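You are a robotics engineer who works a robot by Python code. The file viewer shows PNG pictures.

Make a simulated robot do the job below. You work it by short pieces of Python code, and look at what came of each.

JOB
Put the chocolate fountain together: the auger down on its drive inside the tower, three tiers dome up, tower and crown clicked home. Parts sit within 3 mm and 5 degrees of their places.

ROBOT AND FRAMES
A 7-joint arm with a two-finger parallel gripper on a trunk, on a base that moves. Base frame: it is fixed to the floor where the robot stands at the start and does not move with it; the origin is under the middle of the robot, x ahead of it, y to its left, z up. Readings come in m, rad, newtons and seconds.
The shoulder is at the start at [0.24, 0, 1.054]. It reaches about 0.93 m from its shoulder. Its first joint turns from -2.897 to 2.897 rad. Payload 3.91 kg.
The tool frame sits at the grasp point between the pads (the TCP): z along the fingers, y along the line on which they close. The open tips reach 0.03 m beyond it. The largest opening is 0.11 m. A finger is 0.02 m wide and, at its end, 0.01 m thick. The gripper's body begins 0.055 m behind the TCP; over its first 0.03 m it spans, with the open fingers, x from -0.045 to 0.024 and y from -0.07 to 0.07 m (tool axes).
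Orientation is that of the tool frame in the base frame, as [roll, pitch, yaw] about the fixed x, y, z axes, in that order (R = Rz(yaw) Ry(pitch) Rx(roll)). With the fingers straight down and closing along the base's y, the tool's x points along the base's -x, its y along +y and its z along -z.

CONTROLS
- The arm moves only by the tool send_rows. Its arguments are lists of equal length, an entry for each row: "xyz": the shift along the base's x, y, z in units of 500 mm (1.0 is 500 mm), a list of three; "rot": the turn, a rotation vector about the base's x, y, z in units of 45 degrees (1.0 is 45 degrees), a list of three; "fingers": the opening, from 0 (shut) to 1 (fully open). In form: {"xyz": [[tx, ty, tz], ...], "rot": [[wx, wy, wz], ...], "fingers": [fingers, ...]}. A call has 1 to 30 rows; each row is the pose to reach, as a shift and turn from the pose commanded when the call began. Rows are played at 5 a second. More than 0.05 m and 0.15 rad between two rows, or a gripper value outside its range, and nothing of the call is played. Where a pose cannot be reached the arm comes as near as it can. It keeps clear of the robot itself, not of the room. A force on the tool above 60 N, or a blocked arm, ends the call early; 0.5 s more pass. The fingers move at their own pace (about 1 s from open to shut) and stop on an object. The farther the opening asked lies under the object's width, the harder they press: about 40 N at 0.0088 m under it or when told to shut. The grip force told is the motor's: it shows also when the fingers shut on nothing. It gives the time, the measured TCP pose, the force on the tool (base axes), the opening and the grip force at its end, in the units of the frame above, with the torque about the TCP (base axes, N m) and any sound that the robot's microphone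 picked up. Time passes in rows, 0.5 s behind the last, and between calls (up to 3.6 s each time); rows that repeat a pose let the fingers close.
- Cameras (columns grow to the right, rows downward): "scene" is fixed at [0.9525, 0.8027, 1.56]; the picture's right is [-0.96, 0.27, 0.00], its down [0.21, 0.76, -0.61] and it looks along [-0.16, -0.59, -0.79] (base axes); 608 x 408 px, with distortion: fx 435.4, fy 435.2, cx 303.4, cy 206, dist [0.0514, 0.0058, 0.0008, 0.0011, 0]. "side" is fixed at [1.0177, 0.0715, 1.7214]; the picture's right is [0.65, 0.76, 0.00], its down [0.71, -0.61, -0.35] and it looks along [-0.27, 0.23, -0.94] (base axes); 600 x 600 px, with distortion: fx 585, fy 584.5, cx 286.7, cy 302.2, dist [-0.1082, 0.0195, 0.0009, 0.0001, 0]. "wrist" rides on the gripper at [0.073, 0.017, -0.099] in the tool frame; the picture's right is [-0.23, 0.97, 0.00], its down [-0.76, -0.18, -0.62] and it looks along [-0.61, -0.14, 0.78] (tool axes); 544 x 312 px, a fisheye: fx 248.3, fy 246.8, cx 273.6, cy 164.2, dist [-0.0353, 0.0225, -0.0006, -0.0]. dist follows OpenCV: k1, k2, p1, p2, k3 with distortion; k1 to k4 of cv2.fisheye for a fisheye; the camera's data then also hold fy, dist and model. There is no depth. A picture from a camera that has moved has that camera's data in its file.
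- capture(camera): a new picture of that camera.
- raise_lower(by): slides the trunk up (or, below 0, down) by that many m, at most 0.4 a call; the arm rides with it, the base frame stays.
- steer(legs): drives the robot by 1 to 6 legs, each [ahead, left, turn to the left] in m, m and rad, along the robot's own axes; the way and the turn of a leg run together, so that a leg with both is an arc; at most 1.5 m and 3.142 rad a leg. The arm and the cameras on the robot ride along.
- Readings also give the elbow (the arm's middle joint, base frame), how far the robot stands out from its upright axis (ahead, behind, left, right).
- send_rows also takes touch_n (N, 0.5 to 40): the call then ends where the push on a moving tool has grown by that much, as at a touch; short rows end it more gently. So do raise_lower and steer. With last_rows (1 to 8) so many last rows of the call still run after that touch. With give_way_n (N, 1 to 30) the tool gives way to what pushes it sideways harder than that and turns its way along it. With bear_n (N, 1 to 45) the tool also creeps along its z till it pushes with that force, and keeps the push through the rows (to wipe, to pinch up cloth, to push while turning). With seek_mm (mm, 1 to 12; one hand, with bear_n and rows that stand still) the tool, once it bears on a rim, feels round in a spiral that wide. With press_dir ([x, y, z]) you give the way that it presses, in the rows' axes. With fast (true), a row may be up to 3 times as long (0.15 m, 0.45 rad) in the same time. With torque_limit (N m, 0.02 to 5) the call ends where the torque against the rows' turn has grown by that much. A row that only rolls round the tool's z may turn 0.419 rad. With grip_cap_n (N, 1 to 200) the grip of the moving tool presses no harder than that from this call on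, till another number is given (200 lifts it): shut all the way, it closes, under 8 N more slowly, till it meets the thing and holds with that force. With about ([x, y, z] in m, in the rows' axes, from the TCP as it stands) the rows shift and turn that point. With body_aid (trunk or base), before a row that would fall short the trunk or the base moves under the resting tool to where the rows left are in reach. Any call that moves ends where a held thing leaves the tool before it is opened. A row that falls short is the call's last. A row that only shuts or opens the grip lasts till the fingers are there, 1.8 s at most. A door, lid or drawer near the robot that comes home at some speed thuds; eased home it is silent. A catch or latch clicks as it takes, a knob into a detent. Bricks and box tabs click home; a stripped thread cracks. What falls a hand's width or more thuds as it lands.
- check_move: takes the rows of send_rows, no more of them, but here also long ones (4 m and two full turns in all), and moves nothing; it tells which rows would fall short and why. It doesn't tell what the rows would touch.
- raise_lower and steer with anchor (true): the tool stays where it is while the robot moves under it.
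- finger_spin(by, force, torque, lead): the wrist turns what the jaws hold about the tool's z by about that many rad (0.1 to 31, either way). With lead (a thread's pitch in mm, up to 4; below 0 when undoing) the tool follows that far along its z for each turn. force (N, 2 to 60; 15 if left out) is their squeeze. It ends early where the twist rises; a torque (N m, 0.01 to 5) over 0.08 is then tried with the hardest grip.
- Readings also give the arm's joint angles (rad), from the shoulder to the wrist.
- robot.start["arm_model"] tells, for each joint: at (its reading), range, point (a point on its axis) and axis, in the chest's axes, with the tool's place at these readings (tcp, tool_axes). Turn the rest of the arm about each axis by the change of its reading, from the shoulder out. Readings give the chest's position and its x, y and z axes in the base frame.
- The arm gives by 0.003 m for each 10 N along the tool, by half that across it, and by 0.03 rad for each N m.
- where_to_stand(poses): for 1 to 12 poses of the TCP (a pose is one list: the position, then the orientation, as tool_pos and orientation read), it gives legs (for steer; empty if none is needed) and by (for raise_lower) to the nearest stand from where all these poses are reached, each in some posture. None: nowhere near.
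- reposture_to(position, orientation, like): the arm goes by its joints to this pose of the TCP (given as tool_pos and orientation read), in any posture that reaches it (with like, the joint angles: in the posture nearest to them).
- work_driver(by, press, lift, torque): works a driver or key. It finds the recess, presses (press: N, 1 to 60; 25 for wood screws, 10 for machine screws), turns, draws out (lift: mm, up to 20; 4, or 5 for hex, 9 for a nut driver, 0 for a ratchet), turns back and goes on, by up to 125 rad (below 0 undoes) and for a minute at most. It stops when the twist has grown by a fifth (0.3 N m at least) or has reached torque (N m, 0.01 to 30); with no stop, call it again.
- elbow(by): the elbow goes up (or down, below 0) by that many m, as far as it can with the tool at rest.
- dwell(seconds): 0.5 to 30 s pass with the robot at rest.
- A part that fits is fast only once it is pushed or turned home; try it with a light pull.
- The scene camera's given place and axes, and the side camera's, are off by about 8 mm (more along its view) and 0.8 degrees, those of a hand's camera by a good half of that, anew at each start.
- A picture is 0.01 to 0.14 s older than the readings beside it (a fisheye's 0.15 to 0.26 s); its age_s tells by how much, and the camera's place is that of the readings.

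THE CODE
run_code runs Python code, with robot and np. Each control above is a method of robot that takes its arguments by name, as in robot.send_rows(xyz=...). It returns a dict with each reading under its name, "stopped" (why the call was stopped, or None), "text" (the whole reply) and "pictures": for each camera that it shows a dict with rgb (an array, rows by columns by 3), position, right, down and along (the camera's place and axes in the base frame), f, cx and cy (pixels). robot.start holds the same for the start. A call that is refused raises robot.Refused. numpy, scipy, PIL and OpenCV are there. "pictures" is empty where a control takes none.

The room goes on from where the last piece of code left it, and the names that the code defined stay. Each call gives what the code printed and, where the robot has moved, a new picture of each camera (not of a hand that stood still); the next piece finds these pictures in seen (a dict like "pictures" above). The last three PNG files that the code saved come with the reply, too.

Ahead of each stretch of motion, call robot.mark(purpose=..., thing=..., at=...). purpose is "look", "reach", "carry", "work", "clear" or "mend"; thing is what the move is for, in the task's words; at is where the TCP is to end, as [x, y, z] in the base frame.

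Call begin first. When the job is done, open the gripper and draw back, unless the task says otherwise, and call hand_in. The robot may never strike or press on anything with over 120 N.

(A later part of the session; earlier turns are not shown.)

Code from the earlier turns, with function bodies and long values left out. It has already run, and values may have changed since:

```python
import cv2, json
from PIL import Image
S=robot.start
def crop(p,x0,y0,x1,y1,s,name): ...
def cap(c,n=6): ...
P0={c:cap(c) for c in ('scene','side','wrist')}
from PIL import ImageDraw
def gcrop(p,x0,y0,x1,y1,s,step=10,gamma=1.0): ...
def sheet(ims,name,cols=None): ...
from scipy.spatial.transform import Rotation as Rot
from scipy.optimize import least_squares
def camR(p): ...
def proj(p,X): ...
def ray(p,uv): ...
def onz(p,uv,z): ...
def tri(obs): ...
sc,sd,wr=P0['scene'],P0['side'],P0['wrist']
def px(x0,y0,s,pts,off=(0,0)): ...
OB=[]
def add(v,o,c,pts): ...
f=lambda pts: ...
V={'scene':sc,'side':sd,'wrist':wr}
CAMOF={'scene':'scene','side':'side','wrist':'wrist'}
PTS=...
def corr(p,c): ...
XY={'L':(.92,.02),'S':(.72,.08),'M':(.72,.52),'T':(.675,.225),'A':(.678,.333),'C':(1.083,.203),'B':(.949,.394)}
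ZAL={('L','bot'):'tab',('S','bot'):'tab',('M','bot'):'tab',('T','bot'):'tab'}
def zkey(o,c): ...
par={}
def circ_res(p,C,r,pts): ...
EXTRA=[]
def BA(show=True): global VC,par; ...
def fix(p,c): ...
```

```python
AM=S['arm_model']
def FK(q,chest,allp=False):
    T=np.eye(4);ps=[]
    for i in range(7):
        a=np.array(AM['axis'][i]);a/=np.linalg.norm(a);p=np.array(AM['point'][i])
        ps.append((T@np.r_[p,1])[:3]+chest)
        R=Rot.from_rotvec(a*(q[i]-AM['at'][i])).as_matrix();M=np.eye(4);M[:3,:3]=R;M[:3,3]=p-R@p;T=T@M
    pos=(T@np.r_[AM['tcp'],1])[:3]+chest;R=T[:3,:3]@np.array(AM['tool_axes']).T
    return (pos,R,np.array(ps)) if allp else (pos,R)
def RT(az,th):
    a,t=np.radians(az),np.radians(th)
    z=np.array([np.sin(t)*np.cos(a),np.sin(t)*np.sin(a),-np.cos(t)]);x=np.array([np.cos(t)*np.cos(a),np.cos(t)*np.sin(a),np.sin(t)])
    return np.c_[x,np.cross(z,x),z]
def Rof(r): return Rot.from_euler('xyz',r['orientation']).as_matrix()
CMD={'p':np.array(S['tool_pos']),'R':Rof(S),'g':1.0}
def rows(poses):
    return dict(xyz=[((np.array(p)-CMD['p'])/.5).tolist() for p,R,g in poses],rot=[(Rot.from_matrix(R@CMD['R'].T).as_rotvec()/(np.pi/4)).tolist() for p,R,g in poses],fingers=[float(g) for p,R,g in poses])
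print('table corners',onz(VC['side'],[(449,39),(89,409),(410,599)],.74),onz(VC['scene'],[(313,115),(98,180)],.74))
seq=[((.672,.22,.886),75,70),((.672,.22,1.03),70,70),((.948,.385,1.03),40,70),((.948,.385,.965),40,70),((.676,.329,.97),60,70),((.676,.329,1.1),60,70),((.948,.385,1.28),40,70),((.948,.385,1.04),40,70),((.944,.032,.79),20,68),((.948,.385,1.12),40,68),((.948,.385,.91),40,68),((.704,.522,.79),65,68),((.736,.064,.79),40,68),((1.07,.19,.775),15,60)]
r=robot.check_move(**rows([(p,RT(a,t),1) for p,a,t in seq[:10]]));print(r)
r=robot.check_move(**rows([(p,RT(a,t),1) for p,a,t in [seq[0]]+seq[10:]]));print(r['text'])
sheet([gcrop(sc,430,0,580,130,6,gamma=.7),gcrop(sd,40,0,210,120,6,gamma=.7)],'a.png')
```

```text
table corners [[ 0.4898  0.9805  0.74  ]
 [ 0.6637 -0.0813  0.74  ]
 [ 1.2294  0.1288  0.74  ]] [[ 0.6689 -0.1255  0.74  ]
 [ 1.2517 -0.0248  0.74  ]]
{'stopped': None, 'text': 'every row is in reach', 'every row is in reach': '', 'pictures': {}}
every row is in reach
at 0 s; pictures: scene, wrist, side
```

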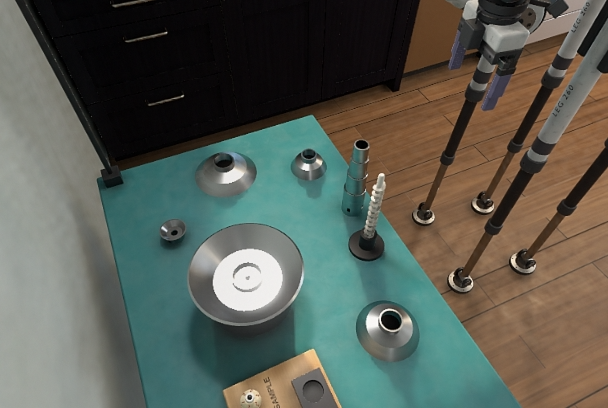

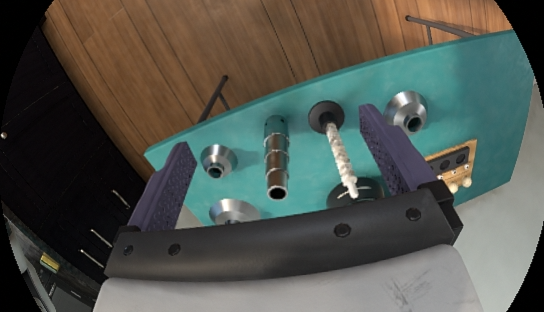

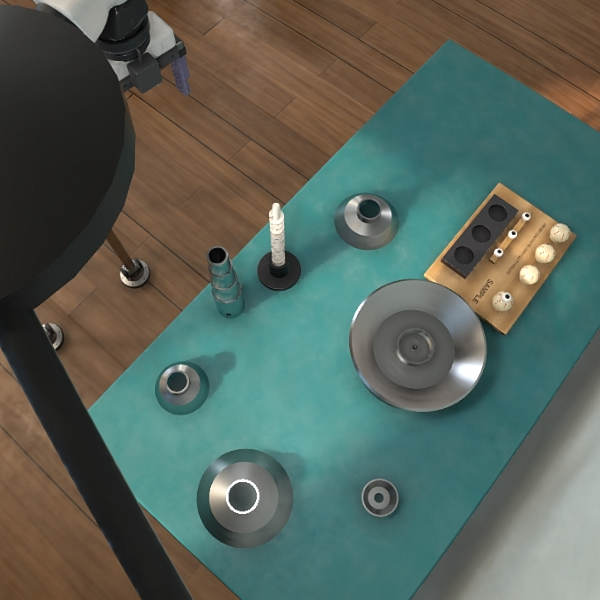

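```python
Cs,Cd=VC['scene'],VC['side']
print('clamp',onz(Cs,(111,175),.76))
for z in (.8,1.0,1.1,1.2,1.3): print(z,onz(Cs,(26,0),z))
for z in (1.0,1.1,1.2,1.3,1.4,1.5):
    print(z,'pole',onz(Cd,(166,599),z),onz(Cd,(8,305),z),'disc',onz(Cd,[(0,5),(90,45),(126,140),(85,250),(0,300)],z)[:,:2].round(3).tolist())
sheet([gcrop(sc,430,0,580,130,6,gamma=.7),gcrop(sd,40,0,210,120,6,gamma=.7)],'a.png')
sheet([gcrop(sd,0,0,300,600,2,50,gamma=.5),gcrop(sc,0,0,200,220,4,50,gamma=.5)],'b.png')
gcrop(wr,0,0,544,312,3,50,gamma=.5).save('c.png')
```

```text
clamp [ 1.2148 -0.0136  0.76  ]
0.8 [ 1.4601 -0.8504  0.8   ]
1.0 [ 1.3273 -0.4163  1.    ]
1.1 [ 1.261  -0.1992  1.1   ]
1.2 [1.1946 0.0178 1.2   ]
1.3 [1.1282 0.2349 1.3   ]
1.0 pole [ 0.9937 -0.0985  1.    ] [ 0.5683 -0.0501  1.    ] disc [[0.062, 0.216], [0.255, 0.284], [0.455, 0.223], [0.569, 0.076], [0.555, -0.055]]
1.1 pole [ 0.9966 -0.0755  1.1   ] [ 0.6304 -0.0338  1.1   ] disc [[0.195, 0.195], [0.361, 0.254], [0.533, 0.201], [0.631, 0.075], [0.619, -0.038]]
1.2 pole [ 0.9996 -0.0525  1.2   ] [ 0.6926 -0.0175  1.2   ] disc [[0.327, 0.174], [0.467, 0.223], [0.611, 0.179], [0.693, 0.073], [0.683, -0.021]]
1.3 pole [ 1.0025 -0.0295  1.3   ] [ 0.7547 -0.0013  1.3   ] disc [[0.46, 0.153], [0.572, 0.193], [0.689, 0.158], [0.755, 0.072], [0.747, -0.004]]
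1.4 pole [ 1.0055 -0.0065  1.4   ] [0.8168 0.015  1.4   ] disc [[0.592, 0.133], [0.678, 0.163], [0.767, 0.136], [0.817, 0.071], [0.811, 0.013]]
1.5 pole [1.0084 0.0165 1.5   ] [0.8789 0.0313 1.5   ] disc [[0.725, 0.112], [0.784, 0.133], [0.845, 0.114], [0.879, 0.07], [0.875, 0.03]]
at 0 s; pictures: b.png, c.png
```

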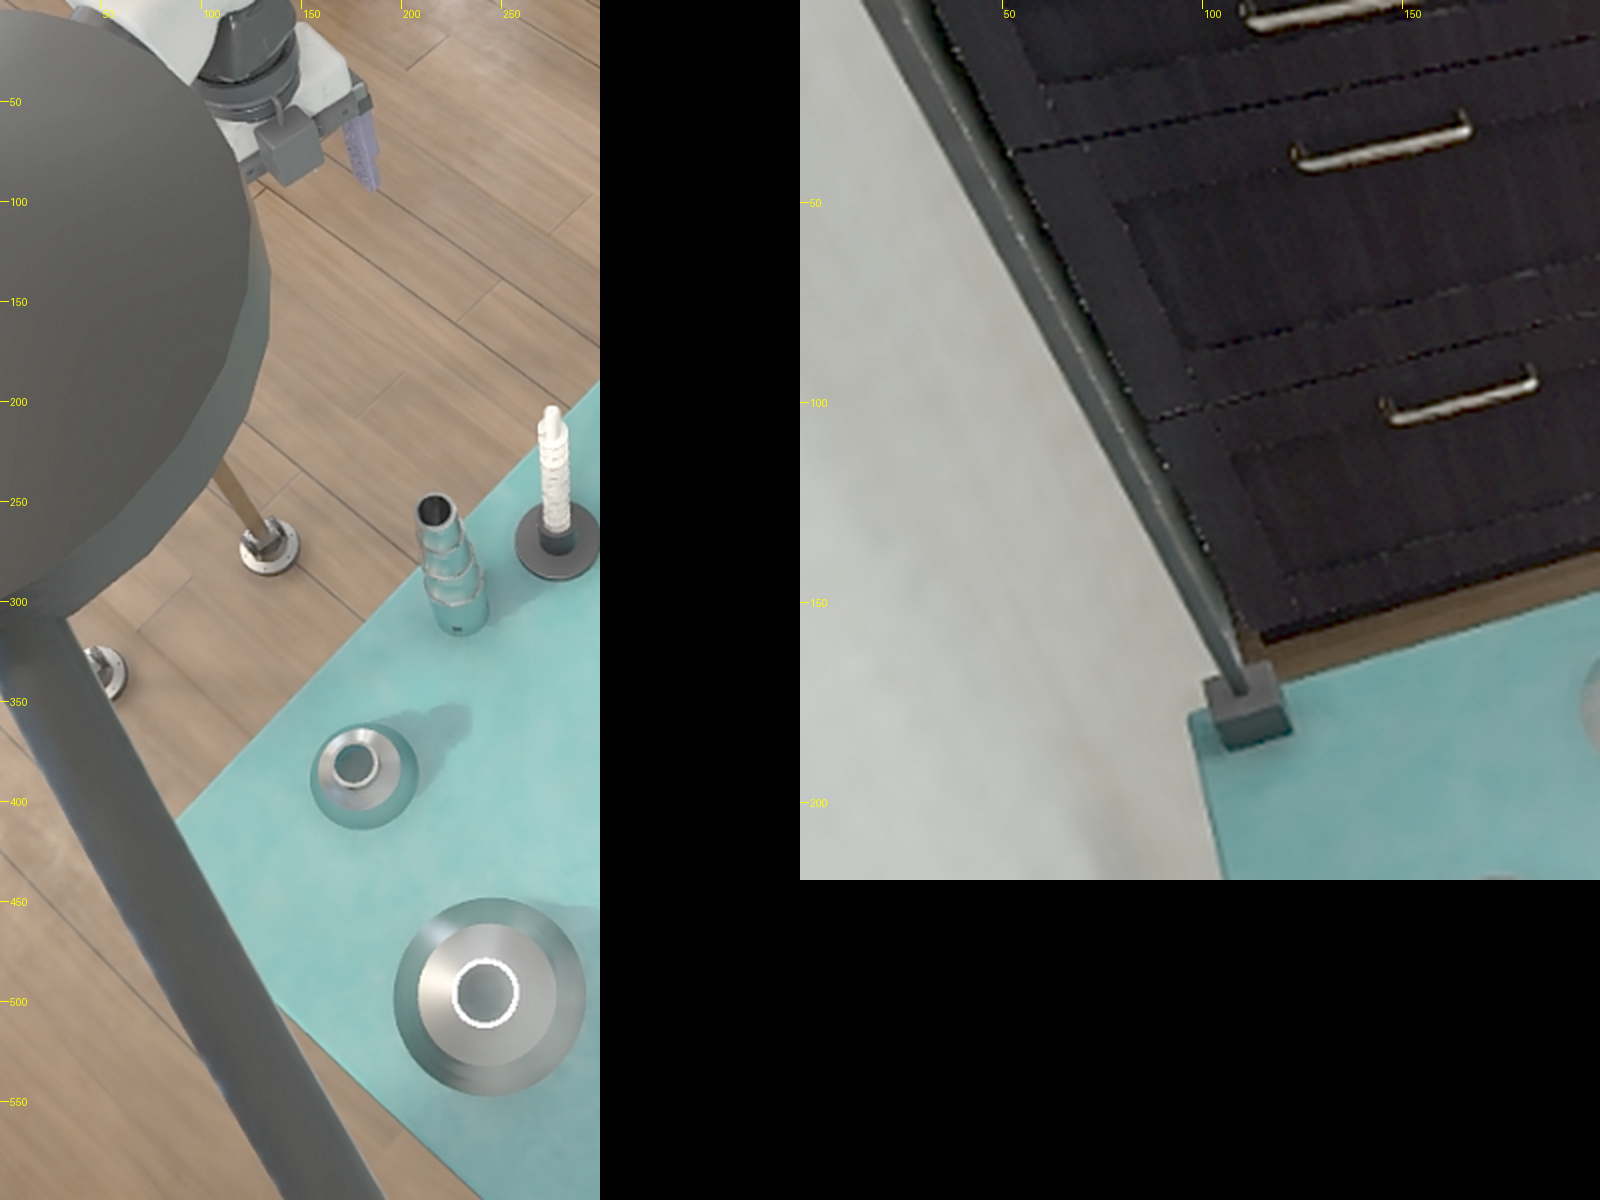

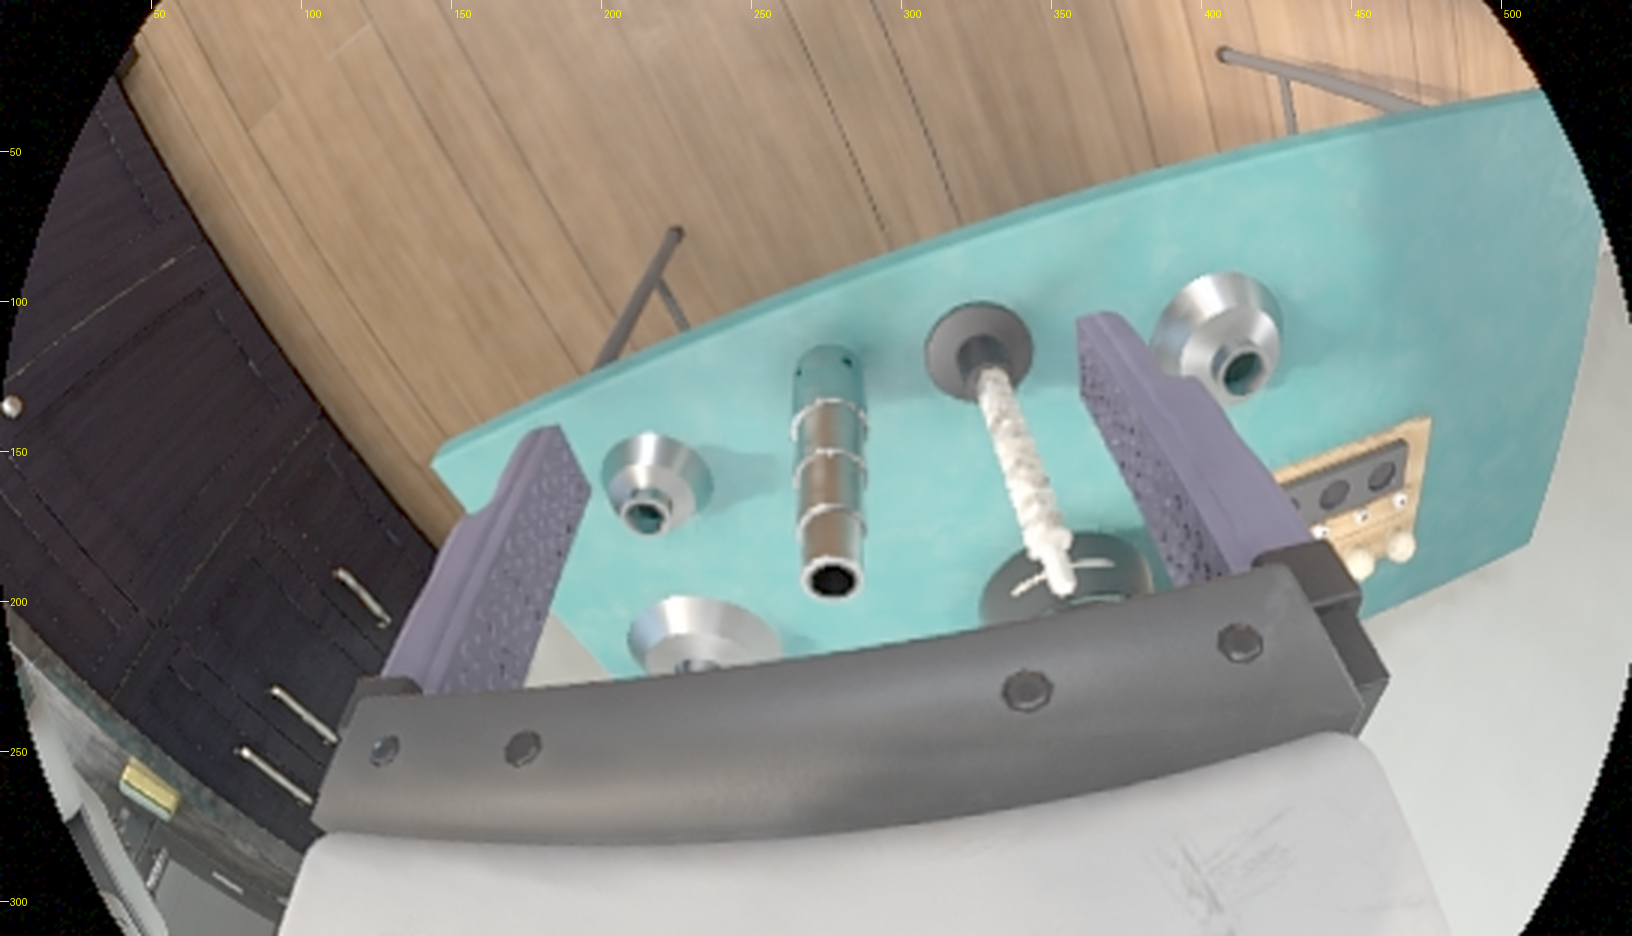

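```python
from scipy.spatial.transform import Slerp
from scipy.interpolate import BSpline
LOG=[]
def send(poses,quiet=False,**kw):
    global LAST
    r=robot.send_rows(**rows(poses),**kw);LAST=r;LOG.append(r)
    if r['stopped'] or any(k in kw for k in('bear_n','give_way_n')):
        CMD['p']=np.array(r['tool_pos']);CMD['R']=Rof(r) if 'give_way_n' in kw else poses[-1][1]
    else: CMD['p']=np.array(poses[-1][0],float);CMD['R']=poses[-1][1]
    CMD['g']=poses[-1][2]
    if not quiet:
        print(' | '.join(l for l in r['text'].split('\n') if not l.startswith(('chest axes','stands out','robot x','trunk'))))
        print('  err mm',((np.array(r['tool_pos'])-poses[-1][0])*1000).round(1),'rot mrad',(Rot.from_matrix(Rof(r)@poses[-1][1].T).as_rotvec()*1000).round(1))
    return r
def path(ctrl,R1=None,g=None,step=.035,rstep=.11,rspan=(0,1),gspan=(0,1),nmin=2):
    P=np.array([CMD['p']]+[np.array(c,float) for c in ctrl]);k=min(2,len(P)-1)
    kn=np.r_[[0]*k,np.linspace(0,1,len(P)-k+1),[1]*k];D=BSpline(kn,P,k)(np.linspace(0,1,600))
    L=np.r_[0,np.cumsum(np.linalg.norm(np.diff(D,axis=0),axis=1))]
    R1=CMD['R'] if R1 is None else R1;g=CMD['g'] if g is None else g
    rv=Rot.from_matrix(R1@CMD['R'].T).as_rotvec()
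    n=int(np.clip(np.ceil(1.25*max(L[-1]/step,np.linalg.norm(rv)/rstep/(rspan[1]-rspan[0]))),nmin,30))
    t=(np.arange(n)+.5)/n;v=np.minimum(1,np.minimum(t/.18,(1-t)/.25));s=np.cumsum(v)/v.sum()
    out=[]
    for u in s:
        p=np.array([np.interp(u*L[-1],L,D[:,i]) for i in range(3)])
        a=np.clip((u-rspan[0])/(rspan[1]-rspan[0]),0,1);b=np.clip((u-gspan[0])/(gspan[1]-gspan[0]),0,1)
        out.append((p,Rot.from_rotvec(rv*a).as_matrix()@CMD['R'],float(np.clip(CMD['g']+(g-CMD['g'])*b,0,1))))
    return out
def box(x,y,z,d=.01):
    g=np.meshgrid(*[np.linspace(a,b,int((b-a)/d)+2) for a,b in(x,y,z)]);return np.c_[g[0].ravel(),g[1].ravel(),g[2].ravel()]
BODY=np.r_[box((-.045,.024),(-.07,.07),(-.085,-.055)),box((-.055,.05),(-.075,.075),(-.25,-.085),.015),box((.05,.095),(-.005,.04),(-.125,-.085))]
def hand(g): w=g*.055;return np.r_[BODY,box((-.01,.01),(w,w+.013),(-.055,.03)),box((-.01,.01),(-w-.013,-w),(-.055,.03))]
def xy(o): return np.array([par['x'+o],par['y'+o]])
OBS={'T':(xy('T'),.025,.95),'A':(xy('A'),.012,.976),'B':(xy('B'),.108,.851),'S':(xy('S'),.047,.787),'M':(xy('M'),.062,.787),'L':(xy('L'),.078,.787),'C':(xy('C'),.03,.77),'tab':(np.array([1.,.3]),.6,.74)}
def clear(poses,held=None):
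    o={}
    for p,R,g in poses:
        X=hand(g)@R.T+p
        if held is not None: X=np.r_[X,held@R.T+p]
        for k,(c,r,h) in OBS.items():
            a=np.linalg.norm(X[:,:2]-c,axis=1)-r;b=X[:,2]-h
            d=np.where((a>0)&(b>0),np.hypot(a,b),np.maximum(a,b)).min();o[k]=min(o.get(k,9),round(d,3))
    print(len(poses),'rows; clearance',{k:float(v) for k,v in o.items()},robot.check_move(**rows(poses))['text']);return min(o.values())
Rt=RT(72,70);gT=np.r_[xy('T'),.889];pre=gT-.075*Rt[:,2]
ps=path([pre-.13*Rt[:,2]+[0,0,.03],pre],Rt,.7)
if clear(ps)>.01:
    robot.mark(purpose='reach',thing='tower',at=gT.tolist());send(ps)
```

```text
25 rows; clearance {'T': 0.03, 'A': 0.131, 'B': 0.224, 'S': 0.104, 'M': 0.301, 'L': 0.202, 'C': 0.37, 'tab': 0.151} every row is in reach
time: 5.3 | tool_pos: [0.6503, 0.1527, 0.916] | orientation: [-3.14, -1.224, 1.256] | contact_force: [0.6, 0.2, 0.6] | torque: [-0.01, -0.03, -0.01] | finger_gap: 0.0779 | grasp_force: 0.1 | joint angles: [1.267, 0.894, -1.478, 2.3, -1.609, 0.916, -0.426] | elbow: [0.3593, -0.2611, 0.8309] | joints allow a turn about the tool's z of: [3.491, -2.443] | chest position: [0.14, -0.0011, 1.0539]
  err mm [-0.  -0.9  1.3] rot mrad [ 2.3 -0.2  0.9]
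at 5 s; pictures: scene, wrist, side
```

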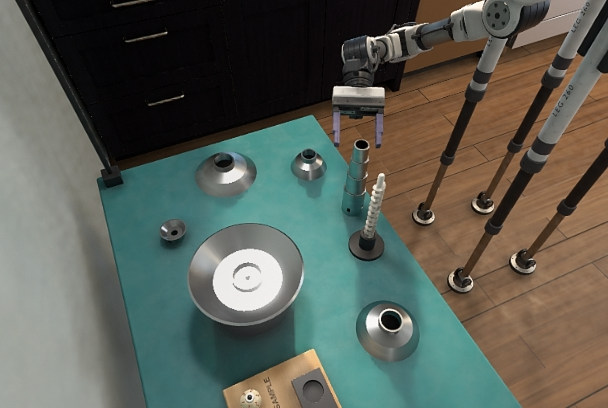

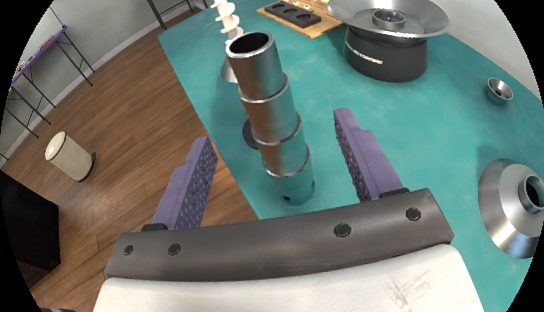

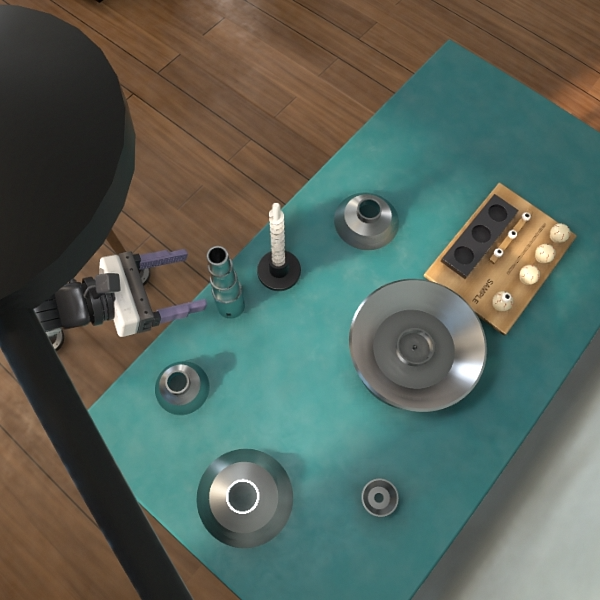

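```python
P1={c:cap(c,8) for c in ('scene','side','wrist')};ST1=LAST
def circ(c,z,r,n=60):
    a=np.linspace(0,2*np.pi,n,endpoint=False);return np.c_[c[0]+r*np.cos(a),c[1]+r*np.sin(a),np.full(n,z)]
def over(p,x0,y0,x1,y1,s,X,gamma=1,step=10):
    im=gcrop(p,x0,y0,x1,y1,s,step,gamma);d=ImageDraw.Draw(im)
    if X is not None:
      for u,v in proj(p,X):
        u=(u+.5-x0)*s;v=(v+.5-y0)*s;d.ellipse([u-1,v-1,u+1,v+1],fill='red')
    return im
def model(objs):
    return np.concatenate([circ(xy(o),par[zkey(o,c)],par[f'r{o}_{c}'],40) for o,c in {(o,c) for v,o,c,_ in OB} if o in objs])
def tips(st):
    w=st['finger_gap']/2
    return np.array([[x,s*y,.03] for x in(-.01,.01) for s in(-1,1) for y in (w,w+.01)])@Rof(st).T+st['tool_pos']
W={c:fix(P1[c],c) for c in P1}
over(W['wrist'],180,0,380,215,6,np.r_[model('T'),tips(ST1)]).save('a.png')
sheet([over(W['wrist'],320,0,460,60,8,None),over(W['wrist'],470,70,544,265,5,None)],'b.png')
sheet([over(W['scene'],320,80,400,160,10,tips(ST1)),over(W['side'],130,240,220,330,9,tips(ST1))],'c.png')
```

```text
at 5 s; pictures: a.png, c.png
```

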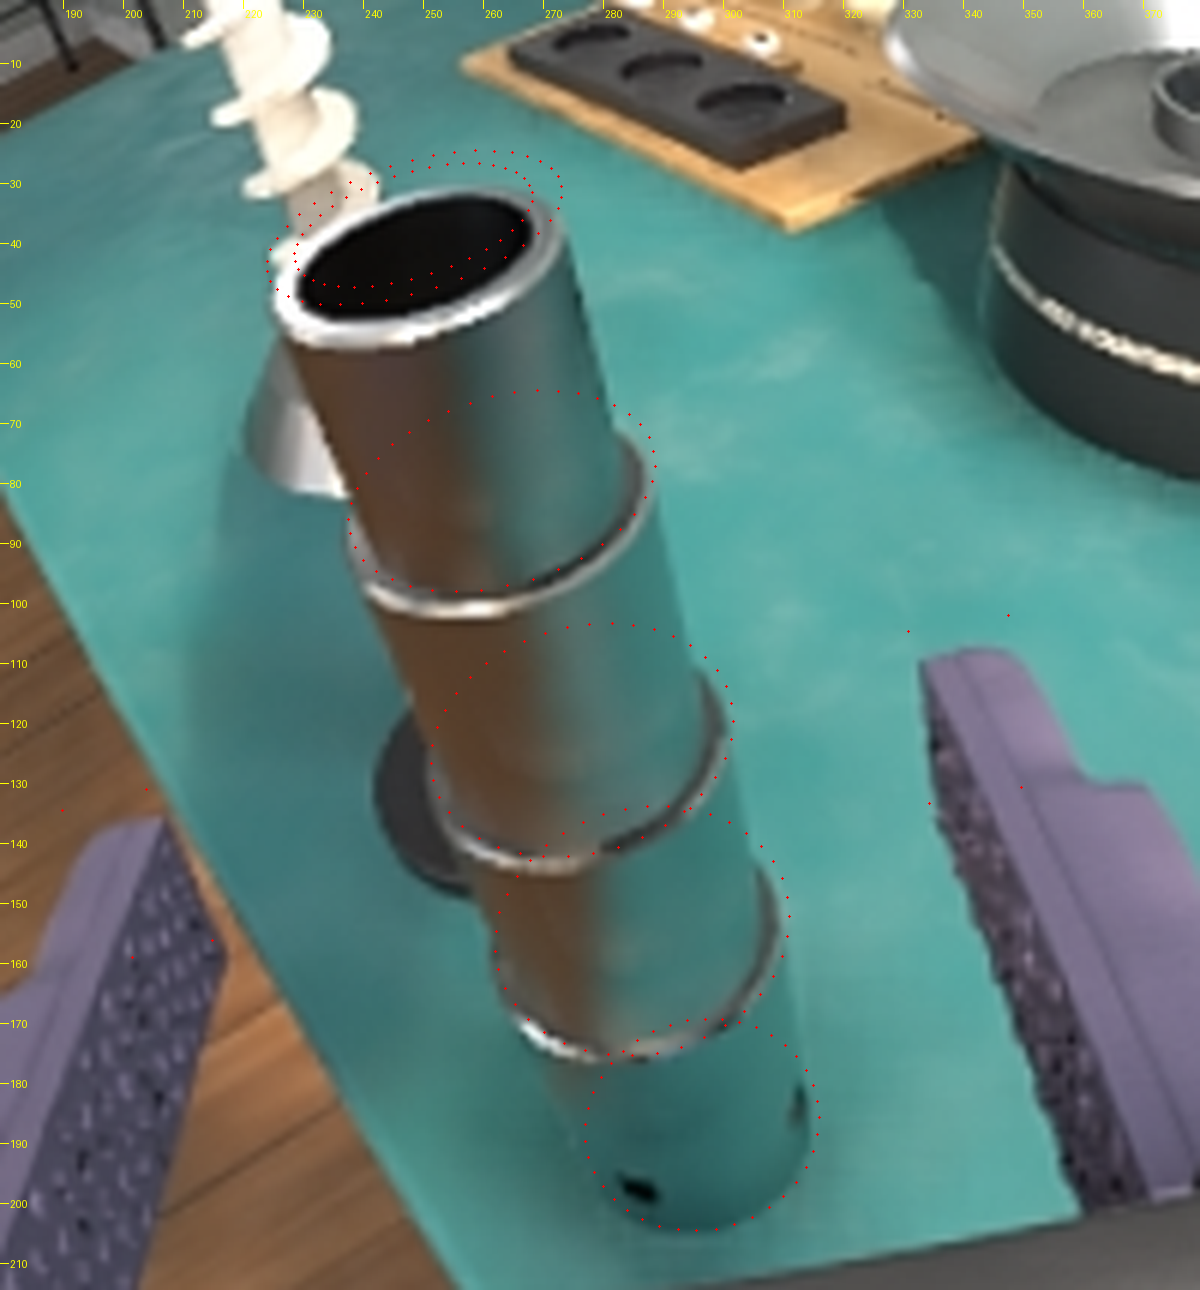

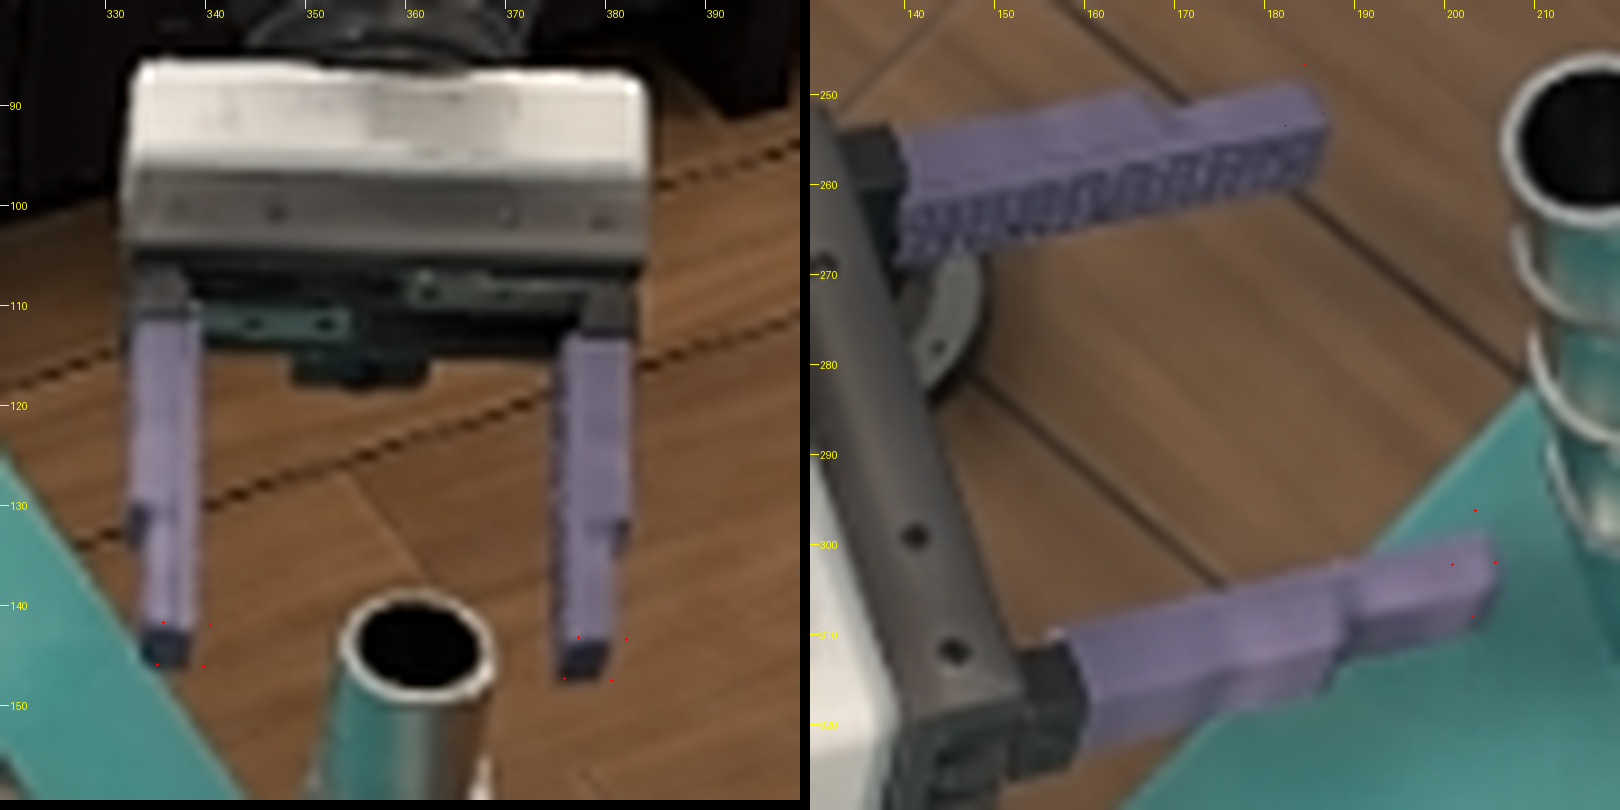

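```python
for p,st in((P0['wrist'],S),(P1['wrist'],ST1)):
    R=Rof(st);print(R.T@(p['position']-st['tool_pos']),(camR(p)@R).round(4).tolist())
over(W['wrist'],320,0,460,60,12,None).save('a.png')
sheet([over(W['wrist'],478,70,522,114,14,None),over(W['wrist'],470,150,544,265,8,None)],'b.png')
sheet([over(W['wrist'],180,120,230,170,12,None),over(W['wrist'],320,95,370,145,12,None),over(VC['wrist'],160,130,210,180,12,None),over(VC['wrist'],345,95,395,145,12,None)],'d.png',2)
```

```text
[ 0.0737  0.0176 -0.1002] [[-0.229, 0.9734, -0.0005], [-0.7611, -0.1793, -0.6233], [-0.6068, -0.1424, 0.782]]
[ 0.0736  0.0176 -0.0979] [[-0.2268, 0.9739, -0.002], [-0.7606, -0.1784, -0.6243], [-0.6084, -0.14, 0.7812]]
at 5 s; pictures: a.png, b.png, d.png
```

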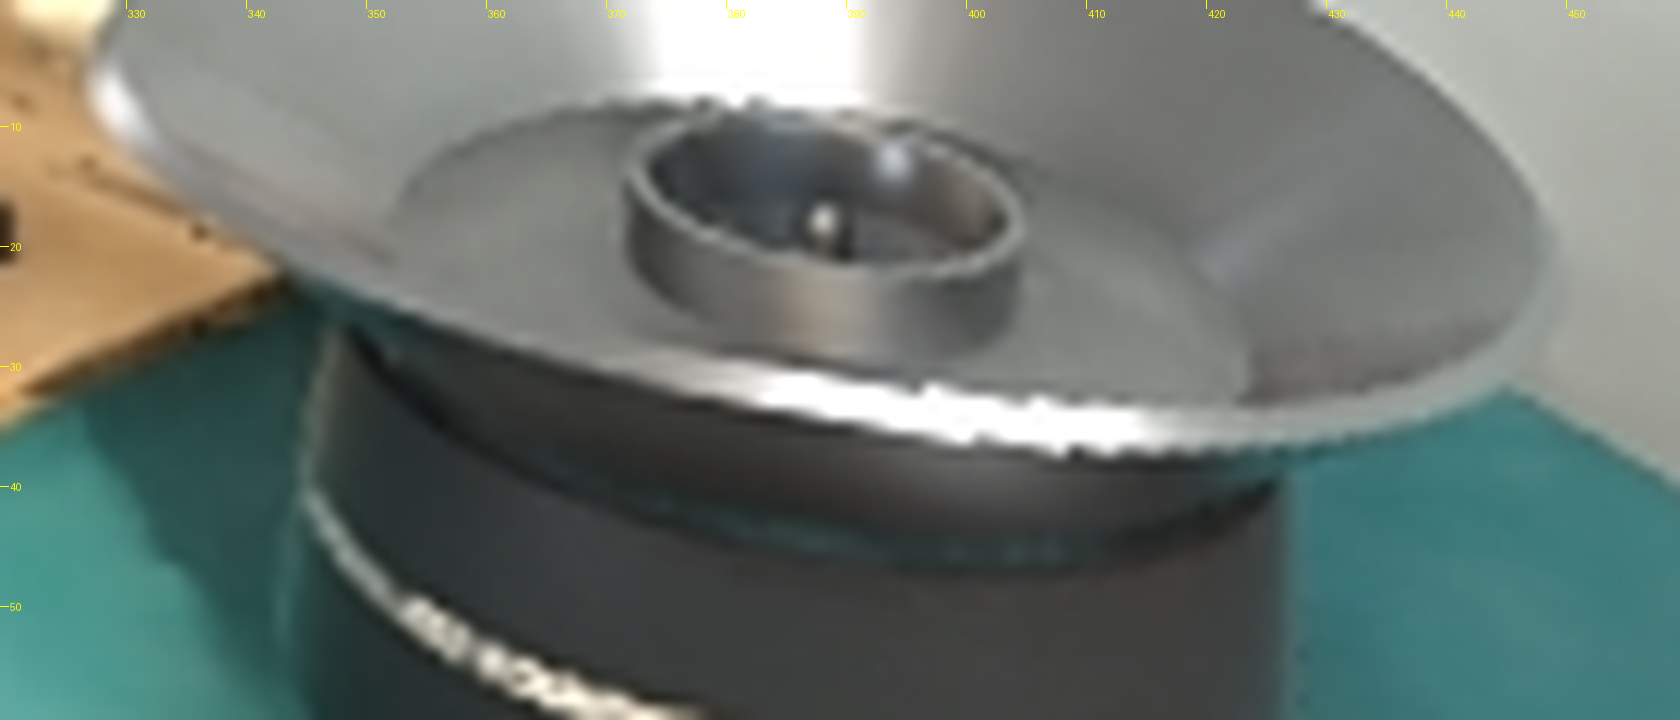

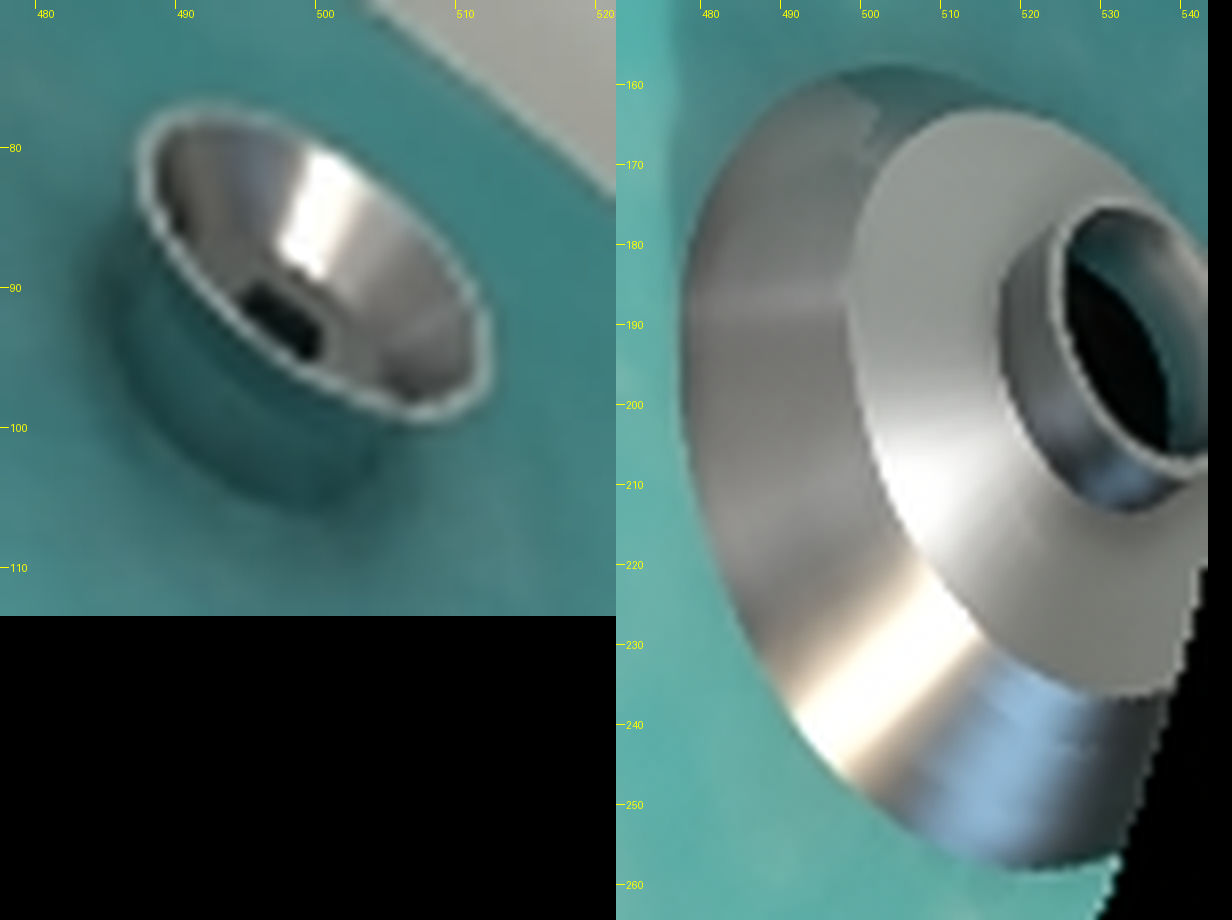

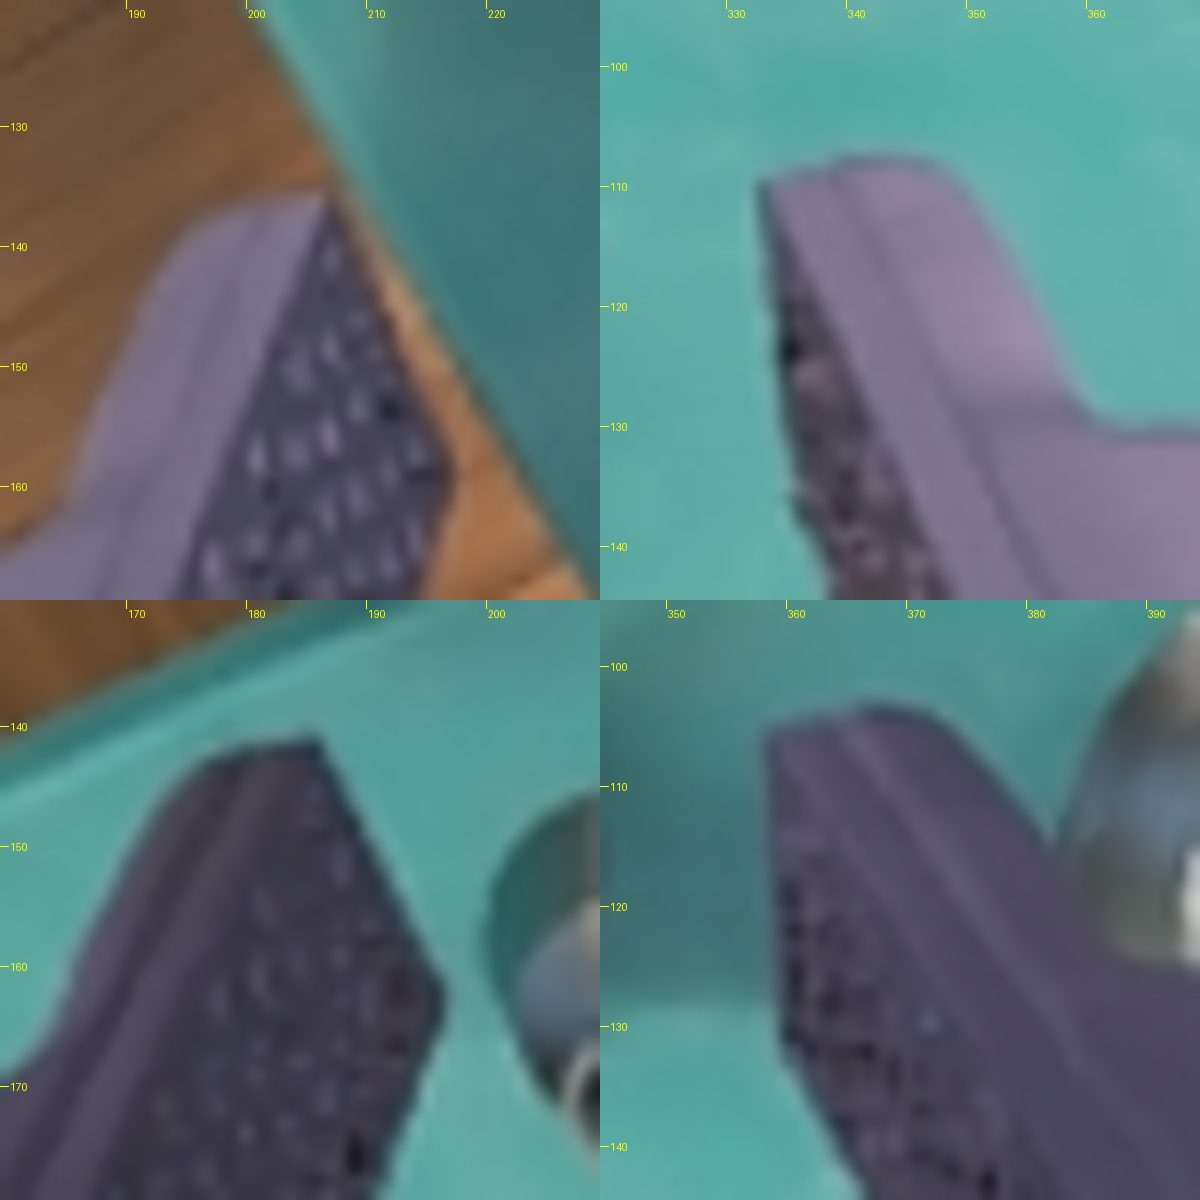

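```python
R0=np.array(AM['tool_axes']).T;u,s_,vt=np.linalg.svd(R0);R0=u@vt
CT=np.array([.0734,.0172,-.0992]);CR=camR(P0['wrist'])@R0
def toolof(p):
    R=camR(p).T@CR;return np.asarray(p['position'])-R@CT,R
p_,R_=toolof(P1['wrist']);print((p_-CMD['p'])*1000,Rot.from_matrix(R_@CMD['R'].T).as_rotvec()*1000, (FK(ST1['joint angles'],np.array([.14,0,1.054]))[0]-CMD['p'])*1000)
V['w1']=P1['wrist'];CAMOF['w1']='wrist'
f=lambda pts:px(180,0,6,pts)
add('w1','T','in',f([(295,290),(350,232),(470,195),(533,228),(470,290),(355,321)]))
add('w1','T','out',f([(272,295),(340,222),(480,186),(565,225),(490,308),(350,347)]))
add('w1','T','s3',f([(349,550),(385,603),(465,617),(590,573),(652,480)]))
add('w1','T','s2',f([(428,785),(470,856),(550,873),(670,825),(728,730)]))
add('w1','T','s1',f([(492,960),(530,1035),(610,1061),(730,1018),(782,925)]))
add('w1','T','bot',f([(590,1170),(630,1215),(700,1232),(780,1200),(815,1130)]))
f=lambda pts:px(320,0,12,pts)
add('w1','B','rin',f([(645,175),(700,125),(770,112),(900,140),(1007,225),(900,265),(740,242)]))
add('w1','B','rbot',f([(627,245),(700,318),(900,358),(980,348),(1018,305)]))
add('w1','B','floor',f([(393,215),(470,145),(610,103),(1130,228),(1250,365)]))
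f=lambda pts:px(478,70,14,pts)
add('w1','C','top',f([(135,170),(210,100),(340,152),(494,350),(420,424),(260,350)]))
add('w1','C','bot',f([(120,330),(180,445),(300,513),(375,475)]));ZAL[('C','bot')]='tab'
f=lambda pts:px(470,150,8,pts,(616,0))
add('w1','L','bot',f([(890,63),(740,130),(680,350),(745,630),(880,800),(1040,871)]))
add('w1','L','mid',f([(990,109),(880,170),(847,300),(920,555),(1120,697)]))
add('w1','L','neck',f([(1030,230),(997,320),(1040,450),(1130,512)]))
add('w1','L','in',f([(1112,207),(1062,280),(1110,410),(1185,457)]))
TIP=[('wrist',P0['wrist'],.11,(1,-1),(186,140.6)),('wrist',P0['wrist'],.11,(-1,-1),(197,162.5)),('wrist',P0['wrist'],.11,(1,1),(357.7,105.3)),('wrist',P0['wrist'],.11,(-1,1),(359.4,131)),
('w1',P1['wrist'],.0775,(1,-1),(207,135.2)),('w1',P1['wrist'],.0775,(-1,-1),(217.6,158.3)),('w1',P1['wrist'],.0775,(1,1),(332.4,109.4)),('w1',P1['wrist'],.0775,(-1,1),(335,135.5)),
('side',P1['wrist'],.0775,(1,-1),(187.2,253.5)),('side',P1['wrist'],.0775,(-1,-1),(185,260)),('side',P1['wrist'],.0775,(1,1),(204.6,298.6)),
('scene',P1['wrist'],.0775,(1,-1),(375.8,143.3)),('scene',P1['wrist'],.0775,(-1,-1),(374.8,147.8)),('scene',P1['wrist'],.0775,(1,1),(338.8,142.4)),('scene',P1['wrist'],.0775,(-1,1),(338.3,146.6))]
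par['tipz']=.03;par['tipx']=.01
def e_tip(d,W):
    r=[[(d['tipz']-.03)/.0007,(d['tipx']-.01)/.0007]]
    for v,pw,gap,(sx,sy),uv in TIP:
        p,R=toolof(pw);r.append((proj(W[v],p+R@[sx*d['tipx'],sy*gap/2,d['tipz']])[0]-uv)/.6)
    return np.concatenate(r)
EXTRA[:]=[e_tip]
BA()
```

```text
[ 0.9533 -0.0516  0.901 ] [-0.7396 -1.2827 -0.6926] [ 0.3049 -0.0224  1.3839]
rms 0.965816975227514 max 4.880208744227873
scene0 -5.7±1.7; scene1 0.4±1.9; scene2 -5.2±2.0; scene3 -2.8±1.9; scene4 -6.1±1.7; scene5 7.0±1.3; side0 -5.3±1.7; side1 4.2±1.6; side2 -0.6±1.9; side3 1.8±1.7; side4 5.6±1.7; side5 -2.6±1.3; wrist0 1.2±0.2; wrist1 -1.9±0.4; wrist2 -4.4±0.6; wrist3 -4.1±1.1; wrist4 -2.5±0.8; wrist5 3.5±1.2; xL 942.9±0.7; yL 30.7±0.6; tab 739.3±0.6; rL_bot 78.1±0.3; zL_mid 761.1±0.7; rL_mid 54.7±0.2; zL_in 783.9±0.7; rL_in 22.0±0.2; xS 734.0±0.4; yS 63.1±0.5; rS_bot 46.7±0.3; zS_mid 763.4±0.9; rS_mid 34.9±0.3; zS_in 786.8±0.8; rS_in 16.3±0.2; xM 703.5±0.5; yM 523.4±0.7; rM_bot 62.1±0.2; zM_mid 761.3±0.8; rM_mid 44.7±0.2; zM_in 783.4±0.7; rM_in 18.9±0.2; rL_out 26.2±0.3; rS_out 19.9±0.5; rM_out 22.9±0.4; xT 671.0±0.2; yT 220.8±0.3; zT_in 948.4±0.3; rT_in 12.6±0.1; rT_out 15.8±0.1; zT_s3 912.0±0.4; rT_s3 18.5±0.1; zT_s2 866.3±0.5; rT_s2 21.7±0.2; zT_s1 817.4±0.7; rT_s1 24.8±0.2; rT_bot 24.3±0.2; xA 674.9±0.4; yA 329.5±0.4; zA_disc 745.2±0.8; rA_disc 39.6±0.2; xC 1083.5±1.0; yC 192.0±0.6; zC_top 765.8±0.6; rC_top 29.4±0.2; zC_hole 752.2±1.1; rC_hole 7.4±0.2; xB 948.0±0.7; yB 385.2±0.5; zB_rin 832.1±0.5; rB_rin 27.0±0.2; zB_rbot 818.6±0.7; rB_rbot 29.9±0.3; zB_floor 817.0±0.7; rB_floor 66.4±0.3; zB_rim 849.5±0.9; rB_rim 108.3±0.3; zA_tip 974.9±0.9; zB_pin 820.8±1.9; tipz 29.0±0.4; tipx 9.4±0.2; rC_bot 21.4±0.6; zL_neck 770.3±0.9; rL_neck 26.9±0.5
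at 5 s; pictures: none, as the robot has not moved
```

```python
gT=np.r_[xy('T'),.888]
ps=path([gT],Rt,.48,step=.02)
ps+=[(gT,Rt,.48),(gT,Rt,0)]
send(ps)
P2={c:cap(c,8) for c in ('scene','side','wrist')};ST2=LAST
p_,R_=toolof(P2['wrist']);print((p_-CMD['p'])*1000,Rot.from_matrix(R_@CMD['R'].T).as_rotvec()*1000)
over(fix(P2['wrist'],'wrist'),170,0,380,220,5,model('T')).save('a.png')
```

```text
time: 7.7 | tool_pos: [0.6718, 0.2214, 0.8888] | orientation: [3.139, -1.221, 1.262] | contact_force: [0.2, -0.1, 0.6] | mean force: [0.07, 0.05, 0.13] | torque: [-0.02, -0.02, -0.02] | finger_gap: 0.0373 | grasp_force: 40.5 | joint angles: [1.068, 0.871, -1.51, 2.215, -1.798, 0.827, -0.328] | elbow: [0.4032, -0.2258, 0.8229] | joints allow a turn about the tool's z of: [3.491, -4.189] | chest position: [0.14, -0.0011, 1.054]
  err mm [0.8 0.6 0.8] rot mrad [-1.  -0.6  2.9]
[-0.6141  1.2497  1.5278] [-1.0137 -0.1398  2.1295]
at 8 s; pictures: scene, wrist, side, a.png
```

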